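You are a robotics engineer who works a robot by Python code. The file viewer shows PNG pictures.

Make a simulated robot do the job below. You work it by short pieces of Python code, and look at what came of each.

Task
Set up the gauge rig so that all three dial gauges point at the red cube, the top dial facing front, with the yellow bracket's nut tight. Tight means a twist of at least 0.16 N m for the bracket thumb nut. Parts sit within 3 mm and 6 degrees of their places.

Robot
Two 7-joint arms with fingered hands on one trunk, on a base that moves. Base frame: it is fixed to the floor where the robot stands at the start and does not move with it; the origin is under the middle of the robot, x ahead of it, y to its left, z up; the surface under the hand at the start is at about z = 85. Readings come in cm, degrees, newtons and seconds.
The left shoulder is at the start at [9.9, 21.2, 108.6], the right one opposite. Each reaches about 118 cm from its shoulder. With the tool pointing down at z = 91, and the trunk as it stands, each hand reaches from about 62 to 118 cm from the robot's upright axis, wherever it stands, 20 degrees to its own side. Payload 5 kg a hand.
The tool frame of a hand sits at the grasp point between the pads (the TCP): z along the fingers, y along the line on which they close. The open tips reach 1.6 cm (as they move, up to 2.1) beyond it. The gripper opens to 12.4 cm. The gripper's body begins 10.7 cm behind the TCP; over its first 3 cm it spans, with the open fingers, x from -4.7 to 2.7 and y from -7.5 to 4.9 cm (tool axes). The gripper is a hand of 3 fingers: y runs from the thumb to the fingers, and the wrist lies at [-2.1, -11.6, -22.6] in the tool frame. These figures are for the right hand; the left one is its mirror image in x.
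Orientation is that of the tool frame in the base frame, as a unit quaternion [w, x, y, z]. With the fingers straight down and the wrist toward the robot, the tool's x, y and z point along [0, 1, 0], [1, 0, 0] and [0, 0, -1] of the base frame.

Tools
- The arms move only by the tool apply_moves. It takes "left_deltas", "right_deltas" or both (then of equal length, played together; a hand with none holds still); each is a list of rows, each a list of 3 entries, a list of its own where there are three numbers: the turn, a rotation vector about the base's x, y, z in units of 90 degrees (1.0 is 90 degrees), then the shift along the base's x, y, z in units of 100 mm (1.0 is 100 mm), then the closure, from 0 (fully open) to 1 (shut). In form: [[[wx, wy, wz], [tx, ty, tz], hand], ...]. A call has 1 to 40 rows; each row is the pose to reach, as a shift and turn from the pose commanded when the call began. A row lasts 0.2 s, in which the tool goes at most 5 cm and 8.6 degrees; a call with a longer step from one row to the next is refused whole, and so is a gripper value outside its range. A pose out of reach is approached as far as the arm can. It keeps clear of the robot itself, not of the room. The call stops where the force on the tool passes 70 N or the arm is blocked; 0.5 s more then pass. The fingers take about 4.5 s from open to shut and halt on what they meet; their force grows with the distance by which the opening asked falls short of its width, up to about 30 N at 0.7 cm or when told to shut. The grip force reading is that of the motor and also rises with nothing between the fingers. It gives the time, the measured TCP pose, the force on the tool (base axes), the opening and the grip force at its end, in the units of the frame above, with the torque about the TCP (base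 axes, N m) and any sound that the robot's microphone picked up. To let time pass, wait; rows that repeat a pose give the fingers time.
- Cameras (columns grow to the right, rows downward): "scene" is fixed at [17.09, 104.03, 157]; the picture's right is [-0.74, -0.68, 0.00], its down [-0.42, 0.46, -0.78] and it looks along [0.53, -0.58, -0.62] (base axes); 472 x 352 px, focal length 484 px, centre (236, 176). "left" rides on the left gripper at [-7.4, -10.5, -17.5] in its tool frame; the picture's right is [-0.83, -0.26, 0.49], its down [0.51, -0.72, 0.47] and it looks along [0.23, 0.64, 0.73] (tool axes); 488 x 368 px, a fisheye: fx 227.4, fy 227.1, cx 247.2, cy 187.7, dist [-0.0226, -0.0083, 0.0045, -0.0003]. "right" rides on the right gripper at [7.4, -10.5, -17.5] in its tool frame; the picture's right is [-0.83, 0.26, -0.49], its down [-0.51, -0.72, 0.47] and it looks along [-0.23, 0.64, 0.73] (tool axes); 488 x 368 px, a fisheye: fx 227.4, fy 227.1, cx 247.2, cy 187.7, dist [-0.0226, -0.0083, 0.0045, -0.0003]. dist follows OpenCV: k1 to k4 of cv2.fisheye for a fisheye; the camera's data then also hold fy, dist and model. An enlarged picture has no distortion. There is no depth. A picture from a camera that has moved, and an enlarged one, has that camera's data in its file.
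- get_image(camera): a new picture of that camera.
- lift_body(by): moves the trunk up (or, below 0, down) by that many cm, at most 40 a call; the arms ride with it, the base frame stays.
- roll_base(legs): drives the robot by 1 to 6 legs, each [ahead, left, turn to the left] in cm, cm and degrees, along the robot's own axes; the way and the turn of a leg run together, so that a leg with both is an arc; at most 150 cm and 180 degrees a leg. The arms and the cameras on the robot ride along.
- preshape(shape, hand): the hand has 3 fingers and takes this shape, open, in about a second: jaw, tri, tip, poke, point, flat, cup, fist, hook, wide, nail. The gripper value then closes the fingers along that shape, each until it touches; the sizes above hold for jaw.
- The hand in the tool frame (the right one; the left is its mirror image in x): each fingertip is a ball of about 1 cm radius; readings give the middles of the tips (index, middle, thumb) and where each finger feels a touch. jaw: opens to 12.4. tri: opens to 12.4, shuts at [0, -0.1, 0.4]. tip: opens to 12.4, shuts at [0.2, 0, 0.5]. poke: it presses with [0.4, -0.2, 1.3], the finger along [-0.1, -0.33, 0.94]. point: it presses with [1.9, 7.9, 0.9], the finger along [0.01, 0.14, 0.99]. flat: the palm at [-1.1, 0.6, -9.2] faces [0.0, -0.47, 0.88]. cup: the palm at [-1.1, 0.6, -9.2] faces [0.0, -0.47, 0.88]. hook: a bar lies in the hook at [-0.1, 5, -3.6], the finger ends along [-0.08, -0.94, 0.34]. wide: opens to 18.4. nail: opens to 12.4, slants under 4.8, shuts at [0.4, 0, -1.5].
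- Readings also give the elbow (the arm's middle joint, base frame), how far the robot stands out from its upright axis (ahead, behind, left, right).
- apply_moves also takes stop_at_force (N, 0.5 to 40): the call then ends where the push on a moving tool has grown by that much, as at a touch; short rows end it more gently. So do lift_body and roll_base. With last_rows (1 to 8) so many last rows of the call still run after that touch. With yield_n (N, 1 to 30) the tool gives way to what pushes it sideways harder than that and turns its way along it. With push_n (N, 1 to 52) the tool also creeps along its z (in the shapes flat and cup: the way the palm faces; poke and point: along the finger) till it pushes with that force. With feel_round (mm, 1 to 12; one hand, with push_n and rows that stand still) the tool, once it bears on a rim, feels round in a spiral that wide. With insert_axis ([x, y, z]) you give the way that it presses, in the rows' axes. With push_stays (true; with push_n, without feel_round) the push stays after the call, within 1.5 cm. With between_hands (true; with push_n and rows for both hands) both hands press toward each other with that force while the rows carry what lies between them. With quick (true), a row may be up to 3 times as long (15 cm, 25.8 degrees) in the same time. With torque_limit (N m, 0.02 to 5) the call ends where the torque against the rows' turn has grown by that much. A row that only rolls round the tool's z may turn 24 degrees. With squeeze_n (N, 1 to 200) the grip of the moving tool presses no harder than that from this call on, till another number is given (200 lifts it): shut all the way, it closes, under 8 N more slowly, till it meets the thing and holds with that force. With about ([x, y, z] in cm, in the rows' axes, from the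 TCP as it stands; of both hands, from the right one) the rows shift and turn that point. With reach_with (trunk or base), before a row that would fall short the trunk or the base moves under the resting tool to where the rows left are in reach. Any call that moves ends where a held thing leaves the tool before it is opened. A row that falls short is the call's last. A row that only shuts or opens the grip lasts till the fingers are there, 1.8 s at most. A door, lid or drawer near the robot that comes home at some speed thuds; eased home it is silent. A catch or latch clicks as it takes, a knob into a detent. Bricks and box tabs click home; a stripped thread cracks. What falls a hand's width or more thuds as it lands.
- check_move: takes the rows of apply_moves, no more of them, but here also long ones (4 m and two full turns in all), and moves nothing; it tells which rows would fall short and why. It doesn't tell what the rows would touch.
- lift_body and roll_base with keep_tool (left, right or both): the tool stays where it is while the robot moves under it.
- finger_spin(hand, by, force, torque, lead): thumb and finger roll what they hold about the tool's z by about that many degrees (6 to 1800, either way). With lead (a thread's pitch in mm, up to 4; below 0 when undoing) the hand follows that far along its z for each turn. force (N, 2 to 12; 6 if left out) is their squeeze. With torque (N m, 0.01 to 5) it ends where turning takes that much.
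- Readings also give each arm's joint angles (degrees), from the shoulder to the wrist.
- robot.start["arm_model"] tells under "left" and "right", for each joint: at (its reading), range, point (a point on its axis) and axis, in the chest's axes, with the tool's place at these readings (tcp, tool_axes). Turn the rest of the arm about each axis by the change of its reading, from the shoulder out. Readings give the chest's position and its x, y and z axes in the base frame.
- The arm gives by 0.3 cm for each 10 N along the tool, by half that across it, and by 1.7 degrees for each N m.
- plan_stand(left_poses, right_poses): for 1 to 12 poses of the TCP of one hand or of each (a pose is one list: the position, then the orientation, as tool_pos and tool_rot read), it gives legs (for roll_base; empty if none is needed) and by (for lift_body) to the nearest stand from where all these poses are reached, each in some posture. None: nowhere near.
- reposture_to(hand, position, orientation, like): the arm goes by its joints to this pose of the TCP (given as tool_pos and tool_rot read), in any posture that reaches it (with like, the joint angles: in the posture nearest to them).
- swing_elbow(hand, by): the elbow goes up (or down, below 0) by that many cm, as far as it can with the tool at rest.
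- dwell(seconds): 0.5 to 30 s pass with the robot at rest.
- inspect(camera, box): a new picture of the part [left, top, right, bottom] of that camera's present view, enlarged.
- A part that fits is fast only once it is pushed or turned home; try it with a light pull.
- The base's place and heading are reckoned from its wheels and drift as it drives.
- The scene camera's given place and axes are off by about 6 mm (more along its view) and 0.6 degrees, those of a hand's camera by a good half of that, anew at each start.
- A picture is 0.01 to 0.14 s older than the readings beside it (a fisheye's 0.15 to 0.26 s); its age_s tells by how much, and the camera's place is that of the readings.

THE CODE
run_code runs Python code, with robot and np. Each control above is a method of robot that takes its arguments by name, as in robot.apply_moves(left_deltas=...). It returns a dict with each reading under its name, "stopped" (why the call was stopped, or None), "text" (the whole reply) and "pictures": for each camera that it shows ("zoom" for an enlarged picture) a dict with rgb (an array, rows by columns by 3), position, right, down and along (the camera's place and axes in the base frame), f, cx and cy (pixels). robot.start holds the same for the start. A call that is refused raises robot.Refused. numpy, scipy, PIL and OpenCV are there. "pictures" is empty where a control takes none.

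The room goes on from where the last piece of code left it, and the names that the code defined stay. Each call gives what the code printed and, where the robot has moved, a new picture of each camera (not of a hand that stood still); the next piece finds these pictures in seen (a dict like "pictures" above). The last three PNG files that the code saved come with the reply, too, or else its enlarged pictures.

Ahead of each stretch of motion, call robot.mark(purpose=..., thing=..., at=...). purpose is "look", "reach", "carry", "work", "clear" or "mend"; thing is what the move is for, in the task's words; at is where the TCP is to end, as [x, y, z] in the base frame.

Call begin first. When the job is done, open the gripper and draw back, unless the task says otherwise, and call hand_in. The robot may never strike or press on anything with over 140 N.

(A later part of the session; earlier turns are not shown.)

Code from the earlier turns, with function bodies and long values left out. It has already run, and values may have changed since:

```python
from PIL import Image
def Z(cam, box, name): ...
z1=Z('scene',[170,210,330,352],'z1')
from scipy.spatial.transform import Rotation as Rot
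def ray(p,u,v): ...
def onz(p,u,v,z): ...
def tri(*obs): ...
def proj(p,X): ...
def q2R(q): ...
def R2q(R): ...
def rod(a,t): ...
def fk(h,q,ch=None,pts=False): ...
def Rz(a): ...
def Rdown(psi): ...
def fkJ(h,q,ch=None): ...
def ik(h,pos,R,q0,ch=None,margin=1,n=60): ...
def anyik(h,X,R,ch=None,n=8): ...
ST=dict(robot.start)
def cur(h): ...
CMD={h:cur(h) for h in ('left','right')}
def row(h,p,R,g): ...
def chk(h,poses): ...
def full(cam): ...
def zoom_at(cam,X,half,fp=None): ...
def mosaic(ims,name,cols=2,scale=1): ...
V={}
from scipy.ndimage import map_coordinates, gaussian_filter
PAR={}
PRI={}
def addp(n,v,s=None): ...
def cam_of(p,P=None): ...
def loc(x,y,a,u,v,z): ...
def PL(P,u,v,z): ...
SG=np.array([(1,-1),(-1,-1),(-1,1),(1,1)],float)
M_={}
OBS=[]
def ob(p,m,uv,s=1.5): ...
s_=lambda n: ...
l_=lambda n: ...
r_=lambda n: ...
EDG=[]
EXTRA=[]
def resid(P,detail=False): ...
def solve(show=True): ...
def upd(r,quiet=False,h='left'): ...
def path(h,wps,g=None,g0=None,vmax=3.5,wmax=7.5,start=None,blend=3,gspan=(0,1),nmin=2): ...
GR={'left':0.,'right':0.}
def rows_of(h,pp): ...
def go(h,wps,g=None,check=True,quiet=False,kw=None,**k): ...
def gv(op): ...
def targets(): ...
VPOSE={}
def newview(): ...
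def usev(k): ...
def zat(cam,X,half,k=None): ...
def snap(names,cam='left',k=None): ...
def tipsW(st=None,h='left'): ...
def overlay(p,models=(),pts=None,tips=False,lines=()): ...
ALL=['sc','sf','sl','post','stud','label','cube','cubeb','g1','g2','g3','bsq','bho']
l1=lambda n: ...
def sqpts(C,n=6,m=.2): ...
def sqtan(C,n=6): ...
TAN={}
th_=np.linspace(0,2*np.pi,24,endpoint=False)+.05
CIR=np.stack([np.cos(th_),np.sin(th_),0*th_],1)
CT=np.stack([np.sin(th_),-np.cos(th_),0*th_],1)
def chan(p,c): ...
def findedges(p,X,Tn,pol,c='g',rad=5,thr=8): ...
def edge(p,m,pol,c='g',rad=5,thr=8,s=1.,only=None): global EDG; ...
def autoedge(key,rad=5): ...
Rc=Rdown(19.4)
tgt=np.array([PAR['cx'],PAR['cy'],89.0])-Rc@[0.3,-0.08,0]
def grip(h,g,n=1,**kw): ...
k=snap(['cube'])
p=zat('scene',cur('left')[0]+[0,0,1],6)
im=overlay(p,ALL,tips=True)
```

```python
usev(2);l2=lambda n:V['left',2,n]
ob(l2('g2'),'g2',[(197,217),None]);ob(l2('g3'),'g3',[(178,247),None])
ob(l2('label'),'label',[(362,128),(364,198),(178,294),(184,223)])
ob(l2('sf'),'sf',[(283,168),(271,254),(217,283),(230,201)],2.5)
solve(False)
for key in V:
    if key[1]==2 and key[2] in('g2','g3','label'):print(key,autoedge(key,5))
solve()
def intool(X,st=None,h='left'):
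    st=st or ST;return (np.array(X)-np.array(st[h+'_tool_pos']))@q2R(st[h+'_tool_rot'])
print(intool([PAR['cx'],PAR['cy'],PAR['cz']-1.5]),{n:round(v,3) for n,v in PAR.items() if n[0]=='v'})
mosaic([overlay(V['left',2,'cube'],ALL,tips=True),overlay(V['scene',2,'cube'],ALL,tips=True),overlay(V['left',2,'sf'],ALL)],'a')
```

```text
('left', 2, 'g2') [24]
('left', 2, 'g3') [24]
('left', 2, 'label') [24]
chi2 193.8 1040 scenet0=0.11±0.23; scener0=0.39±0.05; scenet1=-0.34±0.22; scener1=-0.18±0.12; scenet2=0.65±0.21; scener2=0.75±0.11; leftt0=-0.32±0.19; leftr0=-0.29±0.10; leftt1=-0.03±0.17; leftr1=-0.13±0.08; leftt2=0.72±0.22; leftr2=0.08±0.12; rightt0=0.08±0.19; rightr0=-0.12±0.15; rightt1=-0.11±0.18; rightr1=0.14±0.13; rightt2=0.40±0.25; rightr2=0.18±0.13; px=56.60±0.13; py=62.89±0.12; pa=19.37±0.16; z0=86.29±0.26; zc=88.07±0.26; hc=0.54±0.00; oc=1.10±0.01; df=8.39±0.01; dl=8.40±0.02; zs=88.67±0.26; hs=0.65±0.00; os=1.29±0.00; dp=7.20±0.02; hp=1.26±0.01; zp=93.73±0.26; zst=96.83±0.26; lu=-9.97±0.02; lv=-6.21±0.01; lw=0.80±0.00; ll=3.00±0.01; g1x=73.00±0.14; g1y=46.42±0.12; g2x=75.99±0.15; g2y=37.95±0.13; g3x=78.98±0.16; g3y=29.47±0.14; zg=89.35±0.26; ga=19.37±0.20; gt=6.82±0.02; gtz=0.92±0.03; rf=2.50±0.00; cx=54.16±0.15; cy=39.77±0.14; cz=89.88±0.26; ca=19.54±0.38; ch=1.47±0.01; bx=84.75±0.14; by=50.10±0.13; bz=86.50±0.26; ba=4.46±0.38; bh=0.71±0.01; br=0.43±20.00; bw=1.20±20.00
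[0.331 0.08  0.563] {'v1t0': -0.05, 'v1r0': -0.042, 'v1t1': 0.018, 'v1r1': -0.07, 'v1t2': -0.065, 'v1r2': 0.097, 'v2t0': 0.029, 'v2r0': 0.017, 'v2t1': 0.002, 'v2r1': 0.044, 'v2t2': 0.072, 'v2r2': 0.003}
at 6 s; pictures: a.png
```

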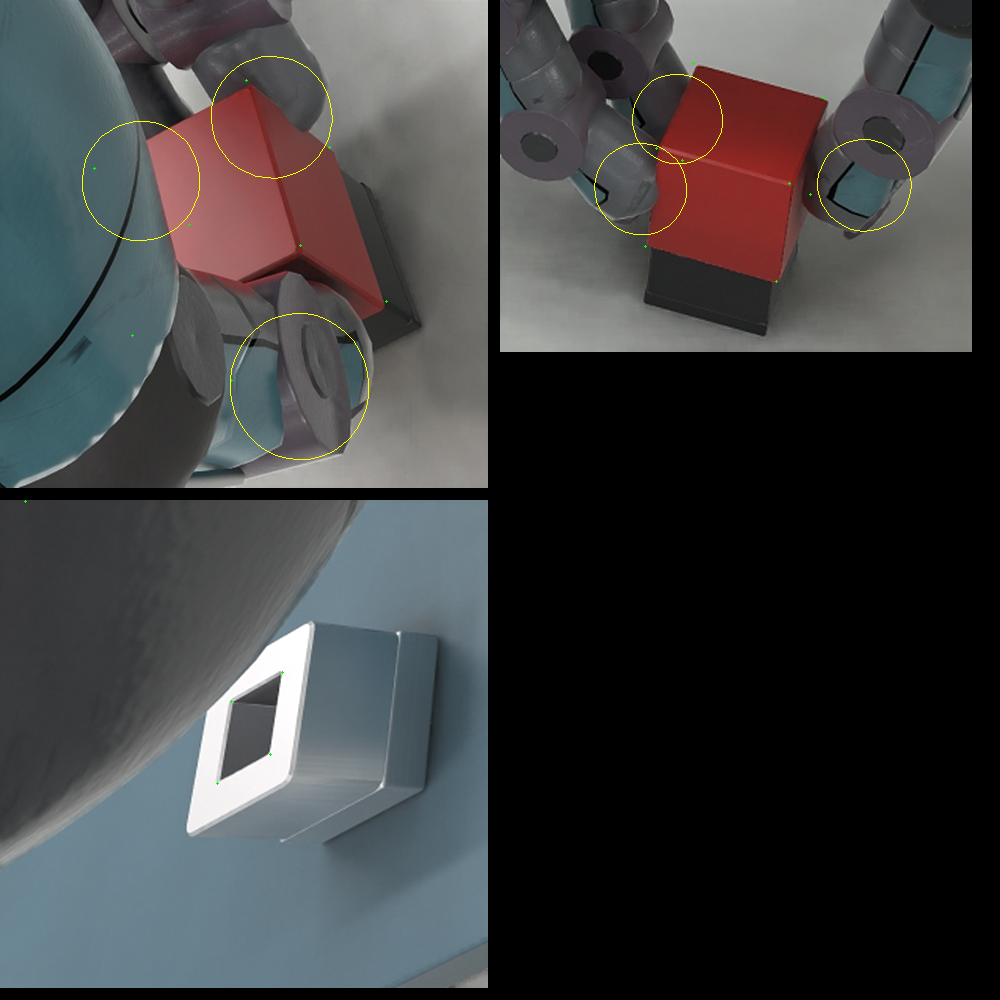

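```python
for n in list(PRI):
    if n[0]=='v': PRI[n]=(0,.06 if n[-2]=='t' else .1)
def usev(k):
    if f'v{k}t0' not in PAR:
        for i in range(3):addp(f'v{k}t{i}',0,.06);addp(f'v{k}r{i}',0,.1)
VPOSE[0]=dict(robot.start);usev(0)
for key,p in V.items():
    if key[0]=='left' and key[1]==0:p['vid']=0
EXTRA.append(lambda P:(intool([P['cx'],P['cy'],P['cz']-1.5],VPOSE[2])[1]-.06+.49)/.08)
M_['tips2']=lambda P:tipsW(VPOSE[2])
ob(V['left',2,'cube'],'tips2',[(281,97),None,None],8);ob(V['scene',2,'cube'],'tips2',[None,(128,180),None],7)
solve()
p0,R_=cur('left');Rc=Rdown(19.4)
d=np.array([PAR['px']-PAR['cx'],PAR['py']-PAR['cy'],0]);hov=p0+d;hov[2]=92.6
robot.mark(purpose='carry',thing='red cube',at=[float(hov[0]),float(hov[1]),90.1])
r=go('left',[(p0+[0,0,2.6],Rc,.9),(PL(PAR,-8,-16,98),Rc),(PL(PAR,-5,-10,102),Rc),(PL(PAR,-2.5,-5.5,102.3),Rc),(PL(PAR,0,-1.2,99.5),Rc),(hov,Rc,2.2)],vmax=3)
k=newview()
V['scene',k,'h']=zat('scene',PL(PAR,0,0,90),4.5);V['left',k,'h']=zat('left',PL(PAR,0,0,90),4.5,k)
mosaic([overlay(V['scene',k,'h'],ALL,tips=True),overlay(V['left',k,'h'],ALL,tips=True),overlay(zat('scene',(PAR['cx'],PAR['cy'],86),3),ALL)],'a')
```

```text
chi2 188.7 1051 scenet0=0.38±0.23; scener0=0.39±0.05; scenet1=-0.26±0.15; scener1=-0.15±0.13; scenet2=0.28±0.24; scener2=0.72±0.12; leftt0=-0.42±0.12; leftr0=-0.31±0.11; leftt1=0.27±0.10; leftr1=-0.09±0.10; leftt2=0.37±0.14; leftr2=0.11±0.13; rightt0=0.05±0.15; rightr0=-0.18±0.14; rightt1=0.09±0.14; rightr1=0.11±0.14; rightt2=0.02±0.17; rightr2=0.14±0.14; px=56.15±0.10; py=62.92±0.10; pa=19.37±0.17; z0=86.42±0.14; zc=88.19±0.14; hc=0.54±0.00; oc=1.10±0.01; df=8.40±0.02; dl=8.40±0.02; zs=88.80±0.14; hs=0.65±0.00; os=1.29±0.01; dp=7.20±0.02; hp=1.26±0.01; zp=93.86±0.14; zst=96.97±0.15; lu=-9.98±0.02; lv=-6.21±0.02; lw=0.80±0.00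; ll=3.00±0.01; g1x=72.56±0.09; g1y=46.45±0.10; g2x=75.55±0.09; g2y=37.96±0.11; g3x=78.55±0.10; g3y=29.48±0.12; zg=89.47±0.15; ga=19.37±0.21; gt=6.83±0.03; gtz=0.91±0.03; rf=2.50±0.01; cx=53.71±0.08; cy=39.79±0.10; cz=90.01±0.14; ca=19.54±0.38; ch=1.47±0.01; bx=84.32±0.11; by=50.12±0.12; bz=86.61±0.15; ba=4.49±0.39; bh=0.71±0.01; br=0.43±20.00; bw=1.20±20.00
clock: 8.7
left_tool_pos: [55.33, 53.86, 101.98]
left_tool_rot: [0.002, 0.577, 0.817, -0.001]
left_force: [-0.7, 0.1, 0.2]
left_ft_torque: [0.0, 0.02, -0.01]
left_opening: 0.73
left_gripper_force: 0.0
left_fingertips: [[-0.73, 0.9, 0.46], [1.48, 1.0, 0.49], [-0.08, -1.64, 0.32]]
left_joint angles: [22.3, 77.5, 45.8, 125.8, 70.6, -96.4, 41.6]
left_elbow: [10.65, 68.38, 100.36]
left joints allow a turn about the tool's z of: [210.0, -150.0]
chest position: [8.29, -0.0, 109.75]
heard: thud
stopped in row 10 (left hand): the held thing left the tool; the commanded pose is now the measured one
--
at 9 s; pictures: scene, left, a.png
```

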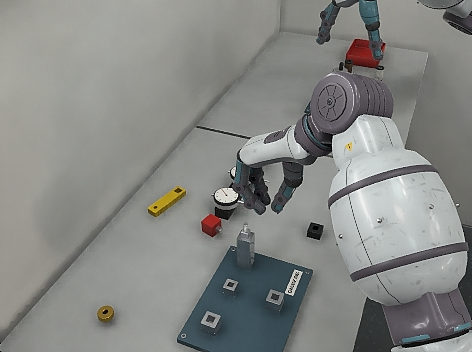

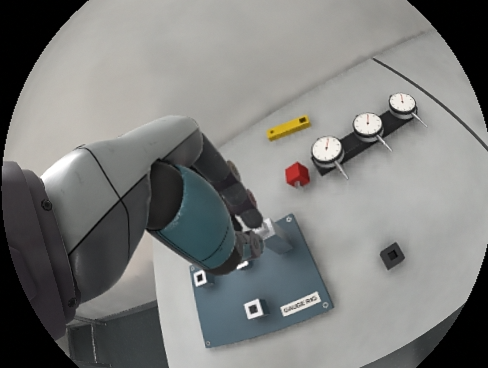

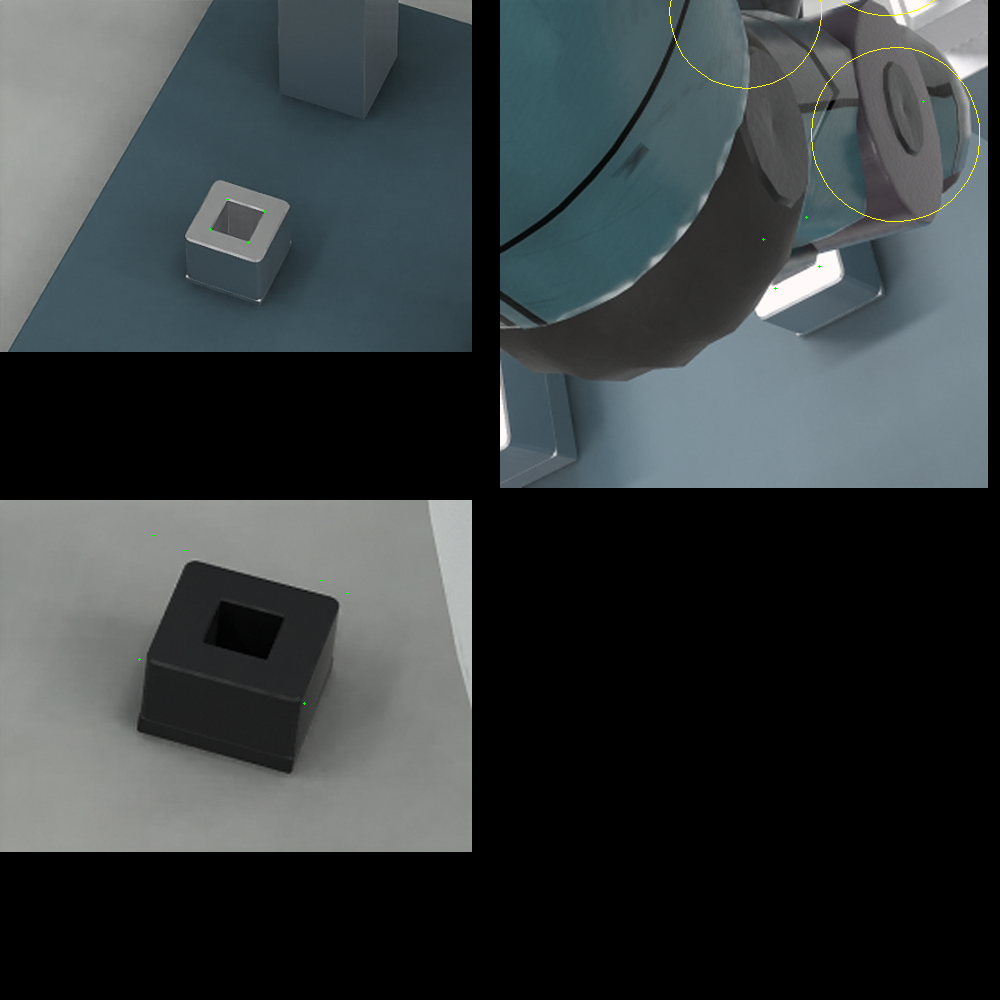

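```python
X0=tri((cam_of({**seen['scene'],'cam':'scene'}),211,225),(cam_of({**seen['left'],'cam':'left'}),297,175));print(X0)
V['scene',k,'c2']=zat('scene',X0[0],3.8);V['left',k,'c2']=zat('left',X0[0],3.8,k);V['right',k,'c2']=zat('right',X0[0],4)
snap(['g1','g2','g3','label','sf','sl','br'],'left',k)
mosaic([V['scene',k,'c2'],V['left',k,'c2'],V['right',k,'c2'],overlay(V['left',k,'br'],ALL)],'a')
mosaic([overlay(V['left',k,n],ALL) for n in('g1','g3','label','sl')],'b')
print(k)
```

```text
(array([71.013, 53.032, 86.462]), [0.08, 0.08])
3
at 9 s; pictures: a.png, b.png
```

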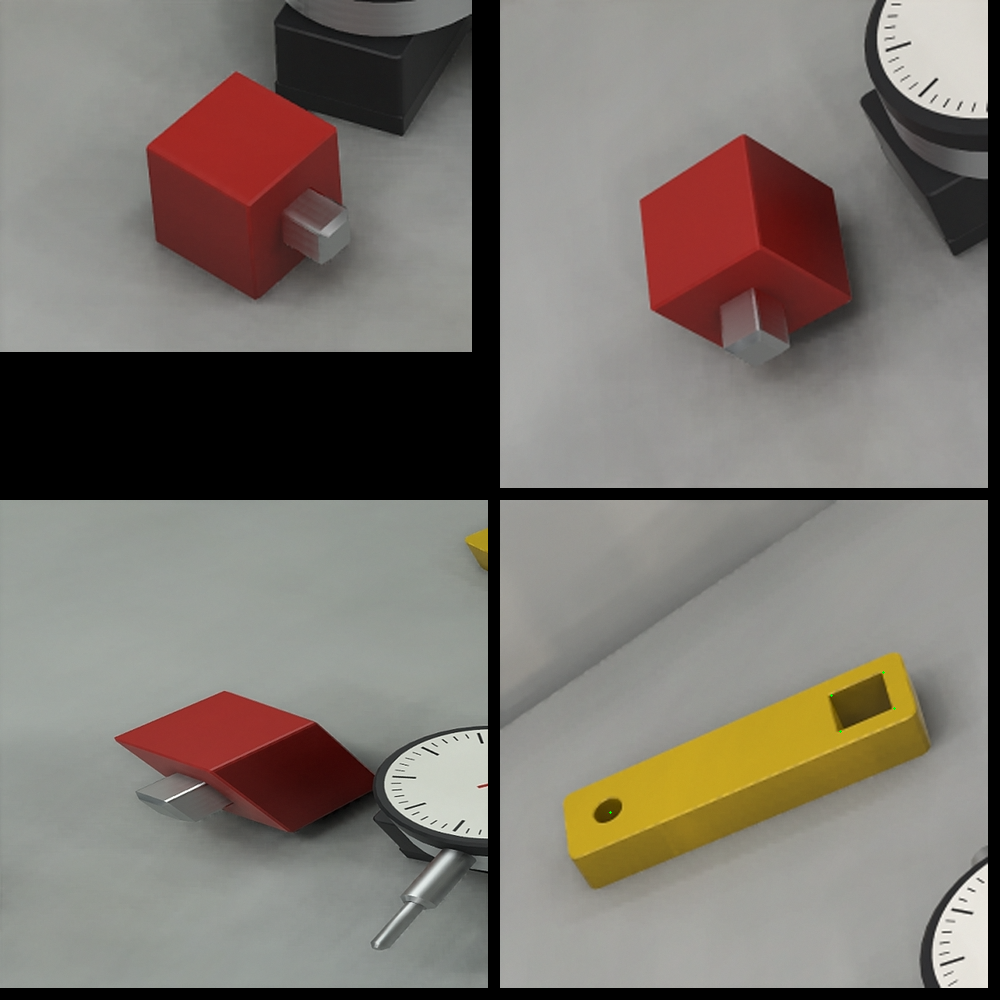

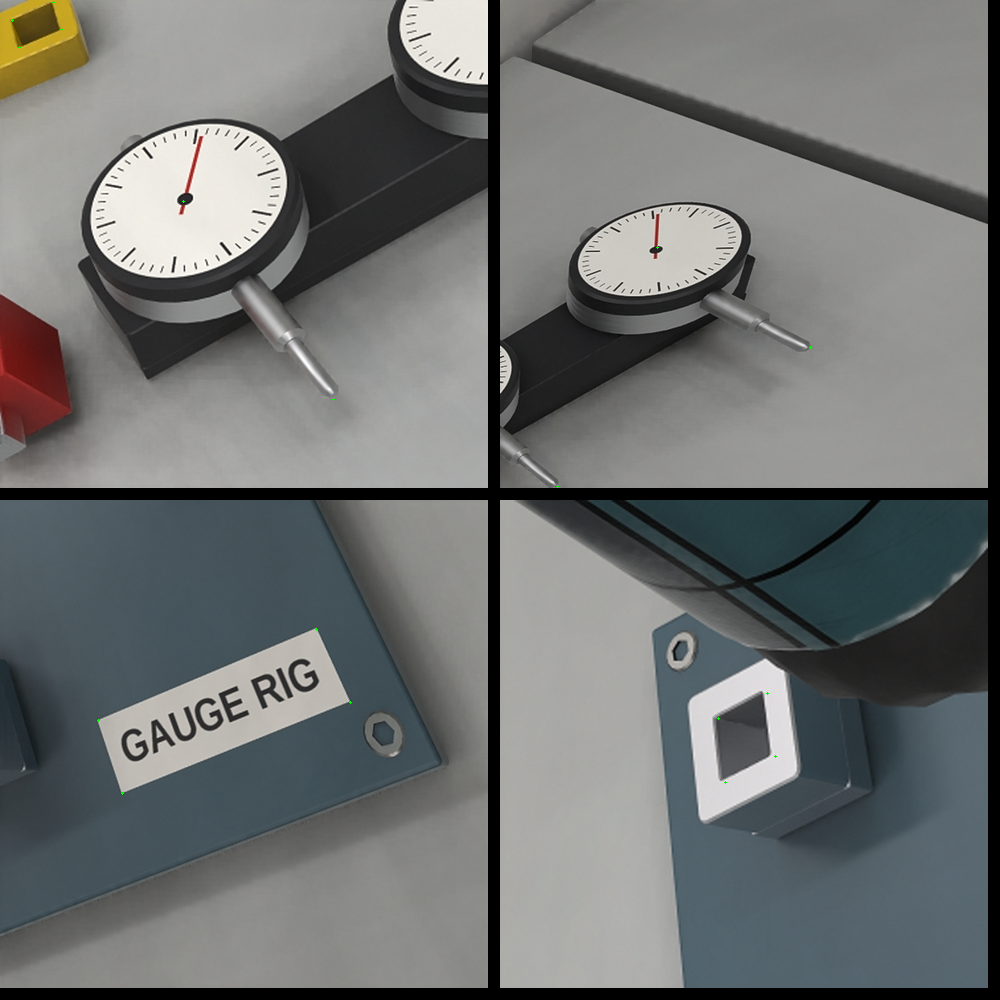

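```python
usev(3)
for key in V:
    if key[1]==3 and key[2] in('g1','g2','g3','label'):print(key,autoedge(key,6))
for n,v in dict(kx=71,ky=53,kz=86.7,ka=3,kp=2.7).items():addp(n,v)
M_['c2']=lambda P:np.vstack([loc(P['kx'],P['ky'],P['ka'],SG[:,0]*P['ch'],SG[:,1]*P['ch'],P['kz']+P['ch']),loc(P['kx'],P['ky'],P['ka'],SG[:,0]*P['ch'],SG[:,1]*P['ch'],P['kz']-P['ch']),loc(P['kx'],P['ky'],P['ka'],[-P['kp']],[0],P['kz'])])
ob(V['scene',3,'c2'],'c2',[(236,71),(337,128),(251,203),(146,147),None,None,(257,300),(155,241),(336,241)],2)
ob(V['left',3,'c2'],'c2',[(244,133),(259,245),(151,308),(139,201),(334,189),(352,298),None,None,(257,349)],2)
ob(V['left',3,'br'],'bho',[(108,310)]);ob(V['left',3,'br'],'bsq',[(381,172),(392,208),(338,230),(328,194)],2)
solve()
Sc=cam_of({**seen['scene'],'cam':'scene'})
U=np.array([np.cos(np.radians(19.37)),np.sin(np.radians(19.37)),0]);Vv=np.array([-U[1],U[0],0]);Zz=np.array([0,0,1.])
print('front',onz(Sc,398,172,85.2)@U,onz(Sc,354,350,85.2)@U,'back',onz(Sc,196,126,85.2)@U,onz(Sc,3,340,85.2)@U,'socket',PL(PAR,0,0,0)@U)
robot.mark(purpose='mend',thing='red cube',at=[PAR['kx'],PAR['ky'],87.2])
r=upd(robot.preshape(shape='tip',hand='left'));GR['left']=0
p=zat('scene',cur('left')[0]+[0,0,3],9)
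im=overlay(p,tips=True);im.resize((im.width*2,im.height*2),Image.LANCZOS).save('b.png')
```

```text
('left', 3, 'g1') [24]
('left', 3, 'g2') [24]
('left', 3, 'g3') [24]
('left', 3, 'label') [24]
chi2 510.0 1196 scenet0=0.26±0.21; scener0=0.29±0.05; scenet1=-0.43±0.14; scener1=-0.10±0.12; scenet2=0.40±0.23; scener2=0.78±0.11; leftt0=-0.49±0.12; leftr0=-0.25±0.10; leftt1=0.29±0.10; leftr1=0.08±0.09; leftt2=0.49±0.14; leftr2=0.17±0.12; rightt0=-0.10±0.14; rightr0=-0.21±0.14; rightt1=0.15±0.14; rightr1=0.27±0.13; rightt2=0.06±0.17; rightr2=0.27±0.13; px=56.24±0.09; py=62.90±0.10; pa=19.27±0.15; z0=86.41±0.14; zc=88.17±0.15; hc=0.54±0.00; oc=1.10±0.01; df=8.39±0.02; dl=8.40±0.02; zs=88.79±0.14; hs=0.65±0.00; os=1.29±0.01; dp=7.19±0.02; hp=1.26±0.01; zp=93.85±0.14; zst=96.95±0.15; lu=-9.98±0.02; lv=-6.20±0.01; lw=0.80±0.00; ll=3.00±0.01; g1x=72.64±0.09; g1y=46.40±0.10; g2x=75.59±0.09; g2y=37.94±0.11; g3x=78.56±0.10; g3y=29.46±0.12; zg=89.42±0.15; ga=19.23±0.20; gt=6.83±0.02; gtz=0.90±0.03; rf=2.50±0.01; cx=53.75±0.08; cy=39.80±0.10; cz=90.01±0.14; ca=19.42±0.37; ch=1.47±0.01; bx=84.39±0.11; by=50.07±0.12; bz=86.54±0.15; ba=4.31±0.33; bh=0.71±0.01; br=0.43±20.00; bw=1.20±20.00; kx=70.84±0.10; ky=53.07±0.10; kz=86.43±0.15; ka=5.39±0.52; kp=2.59±0.04
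front 50.98914749120432 50.81188228015867 back 105.70432853312548 105.97503465111701 socket 73.92034900312085
clock: 9.8
left_tool_pos: [55.28, 53.76, 102.12]
left_tool_rot: [0.001, 0.576, 0.817, 0.0]
left_force: [0.0, 0.4, -0.6]
left_ft_torque: [-0.02, -0.02, 0.01]
left_opening: 11.36
left_gripper_force: 0.1
left_fingertips: [[-0.07, 6.73, 0.56], [1.23, -0.48, -5.56], [0.01, -6.9, 0.28]]
left_joint angles: [22.3, 77.5, 45.7, 125.8, 70.5, -96.4, 41.7]
left_elbow: [10.47, 68.3, 100.62]
chest position: [8.28, 0.0, 109.71]
--
at 11 s; pictures: scene, left, b.png
```

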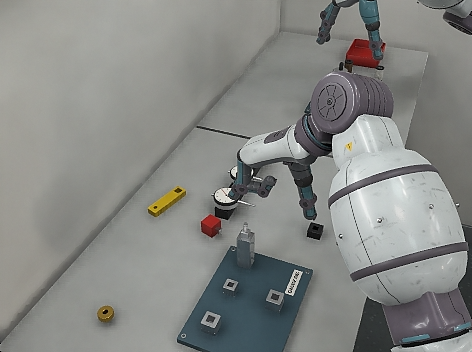

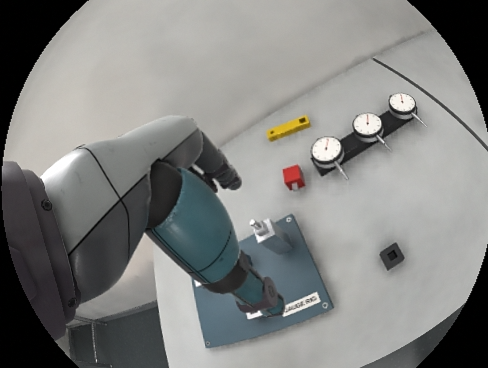

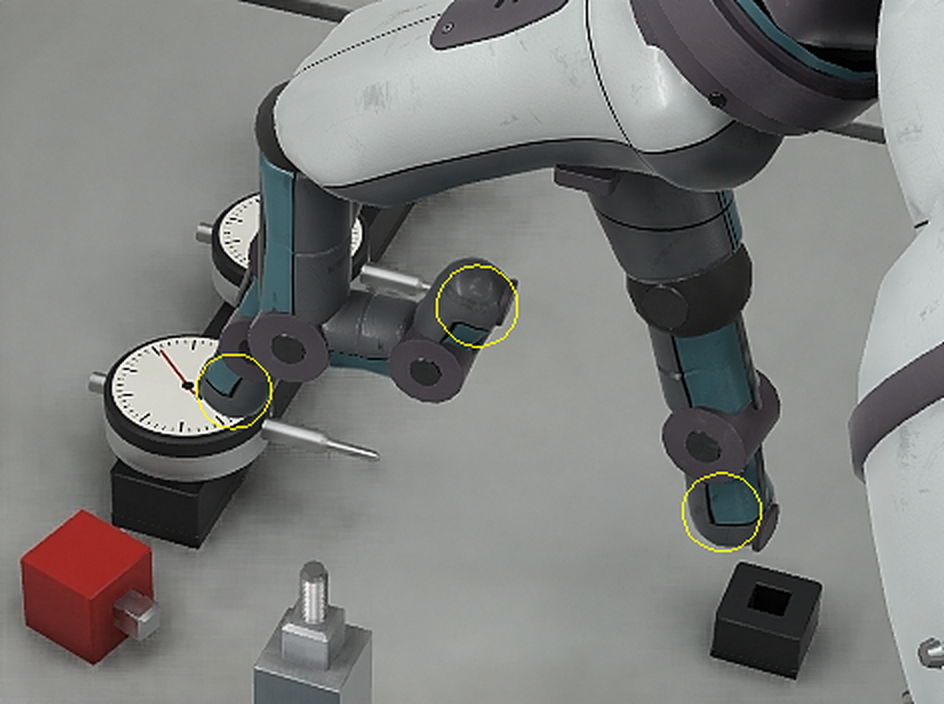

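```python
OBS[:]=[o for o in OBS if o['m']!='c2']
k=newview();print(k)
X0=np.array([71,53.3,86.6])
V['scene',k,'c2']=zat('scene',X0,3.6);V['left',k,'c2']=zat('left',X0,3.6,k)
snap(['g1','g2','g3','post'],'left',k);snap(['g1'],'scene',k)
mosaic([V['scene',k,'c2'],V['left',k,'c2'],overlay(V['scene',k,'g1'],['g1','eg1']),overlay(V['left',k,'post'],ALL)],'a')
c=cam_of(p);p0,R=cur('left')
def onplane(c,u,v,p0,n):
    o,d=ray(c,u,v);return o+d*((p0-o)@n)/(d@n)
for u,v in[(425,372),(288,349),(700,443)]:
    print(intool(onplane(c,u/2,v/2,p0+R@[2.3 if u<600 else 1.1,0,0],R[:,0])))
```

```text
4
[ 2.3    0.477 -3.95 ]
[ 2.3    4.177 -3.559]
[ 1.1   -6.384 -2.84 ]
at 19 s; pictures: a.png
```

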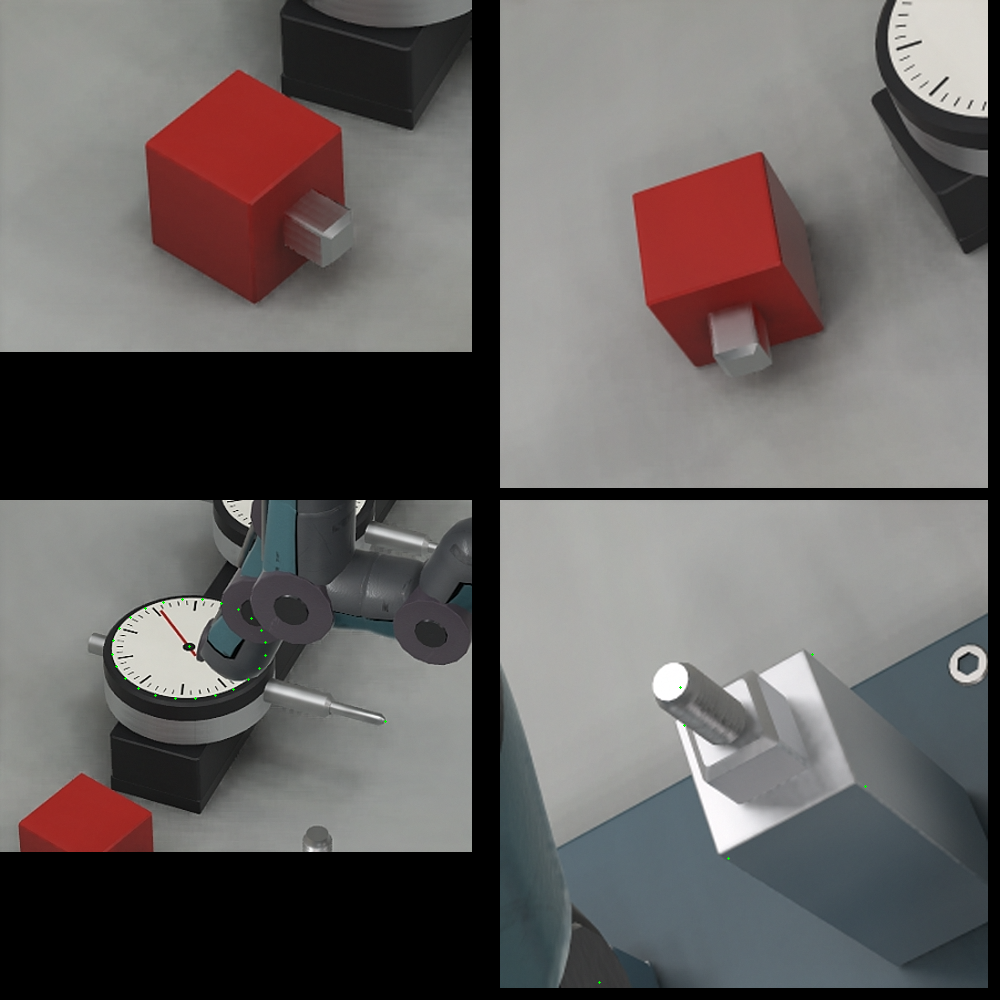

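```python
def dropview(k):
    global EDG
    OBS[:]=[o for o in OBS if o['p'].get('vid')!=k];EDG=[o for o in EDG if o['p'].get('vid')!=k]
    for n in list(PAR):
        if n.startswith(f'v{k}t') or n.startswith(f'v{k}r'):PAR.pop(n)
dropview(3);usev(4)
ob(V['scene',4,'c2'],'c2',[(239,69),(342,129),(252,203),(145,145),None,None,(255,304),(152,243),(340,243)],2)
ob(V['left',4,'c2'],'c2',[(263,151),(281,264),(147,306),(132,193),None,(325,329),(198,368),None,(245,362)],2)
ob(V['left',4,'post'],'stud',[(171,183)]);ob(V['left',4,'post'],'post',[(306,149),(357,283),(219,356),None],2);ob(V['left',4,'post'],'postb',[None,None,(401,466),None],2)
solve(False)
for key in V:
    if key[0]=='left' and key[1]==4 and key[2] in('g1','g2','g3'):print(key,autoedge(key,6))
solve()
def Rtilt(nhead,alpha):
    # hand whose z leans by alpha toward the heading nhead; tool y is 90 deg CCW of that heading
    R=Rdown(nhead+90);return R@Rot.from_euler('y',-alpha,degrees=True).as_matrix()
print(Rtilt(199.3,45),Rtilt(199.3,-45))
def simq(h,poses,q=None):
    q=np.array(ST[h+'_joint angles']) if q is None else q
    ch=(np.array(ST['chest position']),np.array(ST['chest axes']).T)
    st=fk(h,q,ch)
    for w in poses:
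        for p,R,_ in path(h,[w],0,start=st): q,e=ik(h,p,R,q,ch)
        st=(np.array(w[0],float),w[1]);P=fkJ(h,q,ch)[3]
        print(np.round(q),round(e,2),'elbow',P[3].round(0),'wrist',P[5].round(0),'wrist u',round(P[5]@U),'cam',(st[0]+st[1]@[-7.4,-10.5,-17.5]).round(0))
    return q
K0=np.array([PAR['kx'],PAR['ky'],87.1]);K1=K0+8*Vv+0.*U
seq=[(K0+[0,0,8],Rdown(3)),(K0,Rdown(3)),(K1,Rdown(49.3)),(K1+[0,0,4],Rdown(49.3)),(K1+[0,0,4],Rtilt(229.3,40)),(K1,Rtilt(229.3,40)),(K1+[0,0,8],Rtilt(229.3,20)),(PL(PAR,0,0,94),Rtilt(199.3,-50)),(PL(PAR,0,0,90),Rtilt(199.3,-50))]
simq('left',seq);CMD['left']=cur('left');print(chk('left',seq)['text'])
```

```text
('left', 4, 'g1') [24]
('left', 4, 'g2') [24]
('left', 4, 'g3') [24]
chi2 234.4 1172 scenet0=0.25±0.21; scener0=0.33±0.05; scenet1=-0.37±0.14; scener1=-0.10±0.12; scenet2=0.18±0.23; scener2=0.75±0.11; leftt0=-0.45±0.12; leftr0=-0.32±0.10; leftt1=0.28±0.09; leftr1=-0.01±0.09; leftt2=0.34±0.14; leftr2=0.18±0.12; rightt0=-0.01±0.15; rightr0=-0.23±0.14; rightt1=0.11±0.14; rightr1=0.25±0.13; rightt2=-0.04±0.17; rightr2=0.23±0.13; px=56.19±0.09; py=62.96±0.10; pa=19.29±0.15; z0=86.41±0.14; zc=88.18±0.14; hc=0.55±0.00; oc=1.10±0.01; df=8.41±0.02; dl=8.42±0.02; zs=88.80±0.14; hs=0.65±0.00; os=1.29±0.01; dp=7.20±0.02; hp=1.27±0.01; zp=93.87±0.14; zst=97.00±0.14; lu=-9.99±0.02; lv=-6.21±0.01; lw=0.80±0.00; ll=3.00±0.01; g1x=72.62±0.09; g1y=46.43±0.10; g2x=75.59±0.09; g2y=37.95±0.11; g3x=78.57±0.10; g3y=29.45±0.12; zg=89.43±0.14; ga=19.25±0.19; gt=6.84±0.02; gtz=0.91±0.03; rf=2.51±0.01; cx=53.71±0.08; cy=39.81±0.10; cz=90.01±0.14; ca=19.45±0.37; ch=1.48±0.01; bx=84.40±0.11; by=50.10±0.12; bz=86.55±0.15; ba=4.37±0.38; bh=0.71±0.01; br=0.43±20.00; bw=1.20±20.00; kx=70.50±0.09; ky=53.48±0.10; kz=86.70±0.15; ka=2.84±0.40; kp=2.63±0.04
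[[ 0.667  0.331 -0.667]
 [ 0.234 -0.944 -0.234]
 [-0.707  0.    -0.707]] [[ 0.667  0.331  0.667]
 [ 0.234 -0.944  0.234]
 [ 0.707  0.    -0.707]]
[ 12.  99.  29. 108.  82. -59.  29.] 0.0 elbow [ 17.  68. 116.] wrist [ 59.  55. 118.] wrist u 74 cam [ 60.  46. 113.]
[  7.  98.  26. 109.  76. -51.  33.] 0.0 elbow [ 17.  68. 114.] wrist [ 59.  55. 110.] wrist u 74 cam [ 60.  46. 105.]
[  7.  99.  25. 110.  59. -74.  81.] 0.0 elbow [ 17.  68. 115.] wrist [ 59.  54. 110.] wrist u 73 cam [ 67.  48. 105.]
[ 10.  99.  26. 110.  62. -77.  78.] 0.0 elbow [ 17.  68. 115.] wrist [ 59.  54. 114.] wrist u 73 cam [ 67.  48. 109.]
[-26. 112.  41.  57. 163. -89. -51.] 0.0 elbow [ 29.  64. 116.] wrist [ 70.  81. 107.] wrist u 92 cam [ 64.  72. 109.]
[-32. 112.  44.  56. 163. -87. -54.] 0.0 elbow [ 30.  64. 114.] wrist [ 70.  81. 103.] wrist u 92 cam [ 64.  72. 105.]
[-11. 104.  43.  73. 141. -77. -46.] 0.0 elbow [ 22.  67. 116.] wrist [ 65.  76. 116.] wrist u 87 cam [ 59.  67. 114.]
[  5.  57.  60. 116.  99. -68. -89.] 0.0 elbow [-1. 63. 88.] wrist [ 37.  69. 110.] wrist u 58 cam [ 36.  67. 100.]
[  4.  55.  57. 116.  97. -66. -92.] 0.0 elbow [-2. 62. 86.] wrist [ 37.  69. 106.] wrist u 58 cam [36. 67. 96.]
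every row is in reach
left fingertips at the last pose, as now bent (base frame): [[58.7, 57.0, 89.6], [52.8, 62.2, 94.6], [54.0, 69.8, 89.8]]
at 21 s; pictures: scene
```

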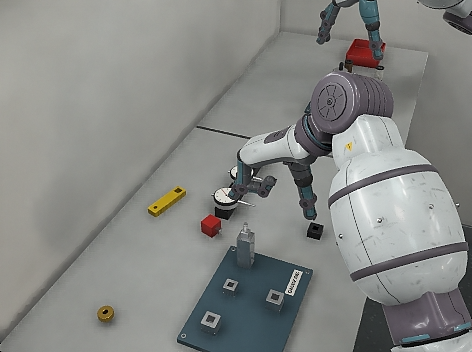

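```python
z1['cam']='scene';c=cam_of(z1)
O=PL(PAR,0,0,0)
for uv in[(188,88),(392,148),(54,319)]:
    X=onz(c,*uv,PAR['z0'])-O;print('plate corner',X@U,X@Vv)
Ra=Rdown(PAR['ka']);A0=np.array([PAR['kx'],PAR['ky'],87.15])+Ra@[0,-0.5,0]
robot.mark(purpose='mend',thing='red cube',at=A0.tolist())
r=go('left',[(A0+[-4,0,14],Rdown(7)),(A0+[0,0,8],Ra),(A0+[0,0,3.2],Ra,2.2)],g=1-5.1/11.8,vmax=2.6)
k=newview()
V['scene',k,'c2']=zat('scene',A0+[0,0,1],6);V['left',k,'c2']=zat('left',A0+[0,0,1],5,k)
mosaic([overlay(V['scene',k,'c2'],['c2'],tips=True),overlay(V['left',k,'c2'],['c2'],tips=True)],'a')
```

```text
plate corner 4.516471306812197 -10.375762462523992
plate corner -12.427907154317575 -10.474983862545598
plate corner 4.4790648659187715 12.491080648317372
clock: 24.7
left_tool_pos: [70.22, 53.45, 90.25]
left_tool_rot: [0.003, 0.689, 0.725, 0.001]
left_force: [0.6, 0.0, 0.2]
left_ft_torque: [0.0, 0.01, 0.01]
left_opening: 5.78
left_gripper_force: 8.9
left_fingertips: [[0.02, 3.72, 0.46], [1.27, -0.5, -5.76], [-0.01, -4.02, 0.42]]
left_joint angles: [9.2, 97.2, 27.2, 109.1, 77.8, -54.9, 31.3]
left_elbow: [16.31, 68.67, 114.09]
left joints allow a turn about the tool's z of: [190.0, -170.0]
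chest position: [8.28, 0.0, 109.72]
--
at 25 s; pictures: scene, left, a.png
```

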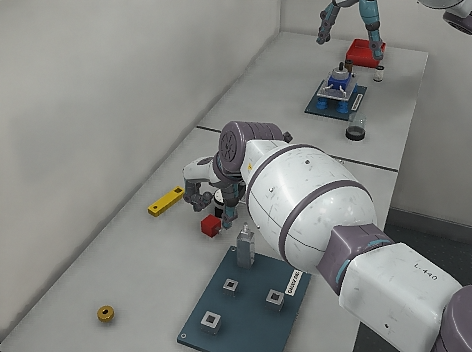

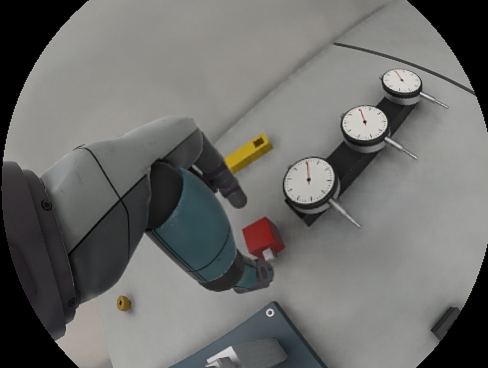

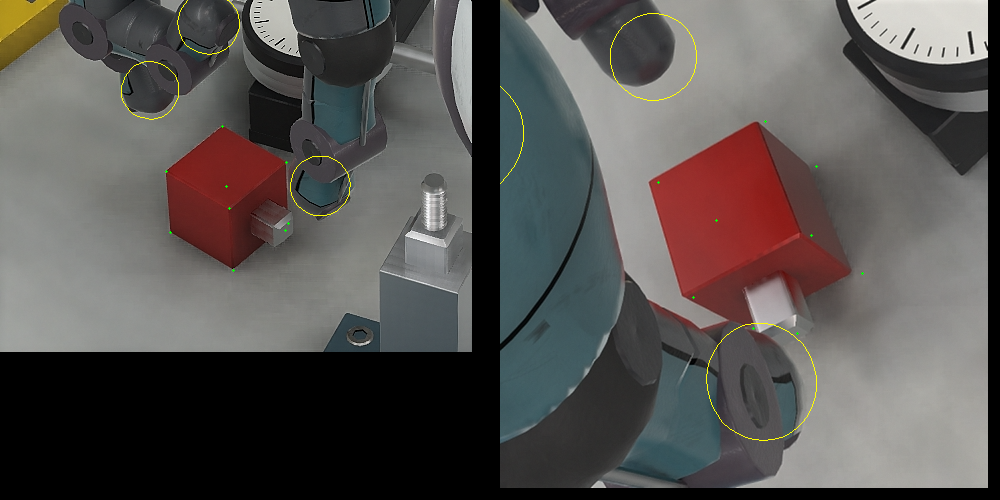

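```python
snap(['g1','g2','g3','br'],'left',k)
V['left',k,'nut']=zat('left',(68,81.7,86.5),3,k)
pp=V['left',k,'g2'];R=q2R(VPOSE[k]['left_tool_rot'])
print(k,(pp['position']-np.array(VPOSE[k]['left_tool_pos']))@R, np.array([pp['right'],pp['down'],pp['along']])@R)
mosaic([overlay(V['left',k,n],ALL) for n in('g1','g3','br','nut')],'a')
print(robot.get_image(camera='left')['text'])
```

```text
5 [ -7.345 -10.456 -17.627] [[-0.829 -0.263  0.494]
 [ 0.509 -0.723  0.468]
 [ 0.234  0.639  0.733]]
taken
at 25 s; pictures: a.png
```

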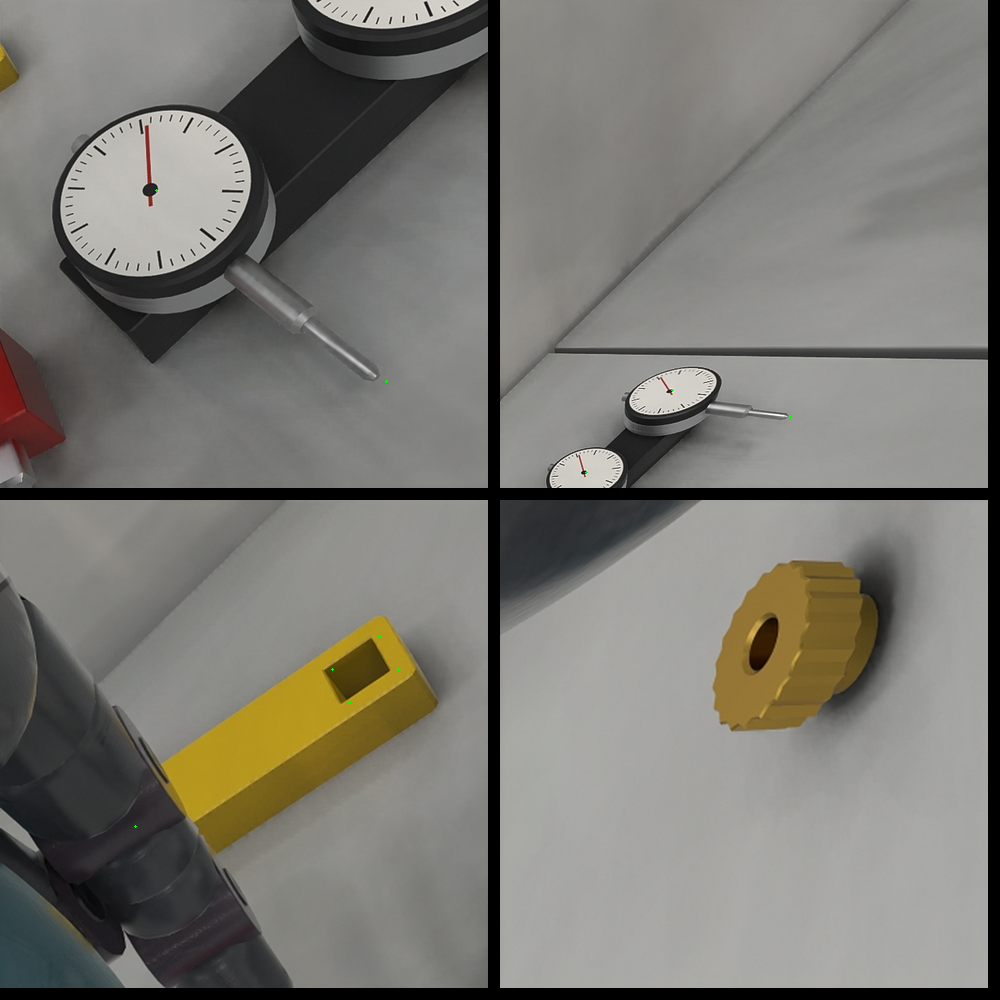

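```python
usev(5);l5=lambda n:V['left',5,n]
ob(l5('g1'),'g1',[(150,190),(379,378)]);ob(l5('c2'),'c2',[(257,121),(299,237),(182,296),(149,182),None,(351,273),None,None,None],2)
ob(l5('br'),'bsq',[(371,137),(390,170),(341,203),(323,169)],2)
for n,v in dict(nx=68,ny=81.7,nz=87).items():addp(n,v)
M_['nut']=lambda P:np.array([[P['nx'],P['ny'],P['nz']]])
ob(V['scene',0,'nut'],'nut',[(243,205)]);ob(l5('nut'),'nut',[(261,144)])
solve(False)
for n in('g1','g2','g3'):print(autoedge(('left',5,n),5))
solve()
HE_t=np.array([-7.42,-10.5,-17.48]);HE_R=np.array([[-0.830,-0.262,0.492],[0.507,-0.722,0.471],[0.232,0.640,0.732]]).T
u_,_,vt=np.linalg.svd(HE_R);HE_R=u_@vt
def tool_true(p):
    # tool pose implied by the fitted camera pose of this view
    P=dict(PAR)
    for i in range(3):P[f'leftt{i}']=0;P[f'leftr{i}']=0
    c=cam_of(p,P);Rt=np.array([c['right'],c['down'],c['along']]).T@HE_R.T
    return c['position']-Rt@HE_t,Rt
for kk in(0,1,2,4,5):
    p=V['left',kk,'g2'];pt,Rt=tool_true(p);st=VPOSE[kk]
    print(kk,[round(PAR[f'v{kk}{a}{i}'],2) for a in'tr' for i in range(3)],pt-st['left_tool_pos'],np.degrees(Rot.from_matrix(Rt@q2R(st['left_tool_rot']).T).as_rotvec()))
print('commanded',A0+[0,0,3.2],'true',pt)
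```

```text
[24]
[24]
[24]
chi2 264.4 1279 scenet0=0.28±0.20; scener0=0.32±0.05; scenet1=-0.39±0.14; scener1=-0.13±0.10; scenet2=0.15±0.21; scener2=0.72±0.10; leftt0=-0.37±0.11; leftr0=-0.29±0.09; leftt1=0.27±0.09; leftr1=-0.04±0.08; leftt2=0.35±0.13; leftr2=0.14±0.10; rightt0=0.02±0.13; rightr0=-0.18±0.13; rightt1=0.12±0.13; rightr1=0.25±0.13; rightt2=0.01±0.17; rightr2=0.24±0.12; px=56.22±0.09; py=62.94±0.10; pa=19.33±0.13; z0=86.39±0.14; zc=88.16±0.14; hc=0.55±0.00; oc=1.10±0.01; df=8.41±0.02; dl=8.42±0.02; zs=88.77±0.14; hs=0.65±0.00; os=1.29±0.00; dp=7.20±0.02; hp=1.27±0.01; zp=93.86±0.14; zst=96.98±0.15; lu=-10.00±0.02; lv=-6.22±0.01; lw=0.80±0.00; ll=3.00±0.01; g1x=72.68±0.08; g1y=46.42±0.10; g2x=75.65±0.08; g2y=37.94±0.10; g3x=78.64±0.09; g3y=29.43±0.10; zg=89.41±0.14; ga=19.33±0.17; gt=6.85±0.02; gtz=0.91±0.03; rf=2.51±0.00; cx=53.75±0.08; cy=39.78±0.09; cz=89.99±0.14; ca=19.46±0.37; ch=1.47±0.01; bx=84.46±0.10; by=50.11±0.11; bz=86.52±0.15; ba=4.29±0.36; bh=0.72±0.01; br=0.43±20.00; bw=1.20±20.00; kx=70.52±0.09; ky=53.48±0.10; kz=86.70±0.15; ka=2.79±0.34; kp=2.62±0.04; nx=69.12±0.13; ny=81.16±0.12; nz=86.99±0.15
0 [0.02, -0.07, -0.04, 0.02, -0.04, -0.02] [0.062 0.006 0.023] [-0.064  0.022 -0.021]
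1 [-0.09, -0.0, -0.03, -0.05, -0.12, 0.11] [-0.045  0.007 -0.015] [ 0.059 -0.013  0.126]
2 [-0.01, -0.0, 0.12, 0.02, 0.01, 0.03] [ 0.063  0.032 -0.122] [ 0.06  -0.069 -0.023]
4 [-0.03, 0.04, -0.07, -0.05, 0.06, -0.03] [ 0.099  0.062 -0.044] [-0.001  0.004 -0.132]
5 [0.09, 0.05, 0.02, 0.04, 0.09, -0.07] [-0.029  0.03   0.046] [ 0.034  0.109 -0.046]
commanded [69.996 53.456 90.35 ] true [70.191 53.48  90.296]
at 25 s; pictures: none, as the robot has not moved
```

```python
def setpose(p,R,h='left'):
    ST[h+'_tool_pos']=list(map(float,p));ST[h+'_tool_rot']=R2q(R)
setpose(pt,Rt)
A0=np.array([PAR['kx'],PAR['ky'],87.12])+Ra@[0,-0.42,0]
r=go('left',[(A0,Ra)],g=0.6,vmax=1.1)
r=grip('left',1.0,n=2,squeeze_n=6)
k=newview()
V['scene',k,'c2']=zat('scene',A0,4.5);V['left',k,'c2']=zat('left',A0,4.5,k)
mosaic([overlay(V['scene',k,'c2'],['c2'],tips=True),overlay(V['left',k,'c2'],['c2'],tips=True)],'a')
```

```text
clock: 26.1
left_tool_pos: [70.0, 53.66, 87.2]
left_tool_rot: [-0.003, 0.689, 0.725, 0.0]
left_force: [-0.4, -0.5, 0.2]
left_ft_torque: [0.0, -0.02, -0.02]
left_opening: 5.16
left_gripper_force: 0.1
left_fingertips: [[-0.07, 3.53, 0.5], [1.27, -0.5, -5.76], [-0.05, -3.58, 0.3]]
left_joint angles: [7.2, 97.2, 25.5, 109.3, 75.5, -52.1, 32.6]
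left_elbow: [16.59, 68.46, 113.6]
left joints allow a turn about the tool's z of: [190.0, -150.0]
chest position: [8.28, 0.01, 109.72]
--
clock: 27.8
left_tool_pos: [70.01, 53.65, 87.23]
left_tool_rot: [-0.003, 0.689, 0.725, 0.0]
left_force: [-0.8, 0.3, 0.2]
left_mean force: [0.03, 0.04, 0.03]
left_ft_torque: [0.0, -0.01, 0.07]
left_opening: 3.97
left_gripper_force: 5.7
left_fingertips: [[-0.17, 2.72, 0.54], [1.25, -0.43, -6.6], [-0.01, -3.03, 0.24]]
left_touch: [[-0.11, 2.12, 0.54], -, [-0.07, -2.08, 0.3]]
left_joint angles: [7.2, 97.1, 25.5, 109.4, 75.5, -52.1, 32.6]
left_elbow: [16.75, 68.54, 113.43]
left joints allow a turn about the tool's z of: [190.0, -150.0]
chest position: [8.28, 0.0, 109.71]
--
at 28 s; pictures: scene, left, a.png
```

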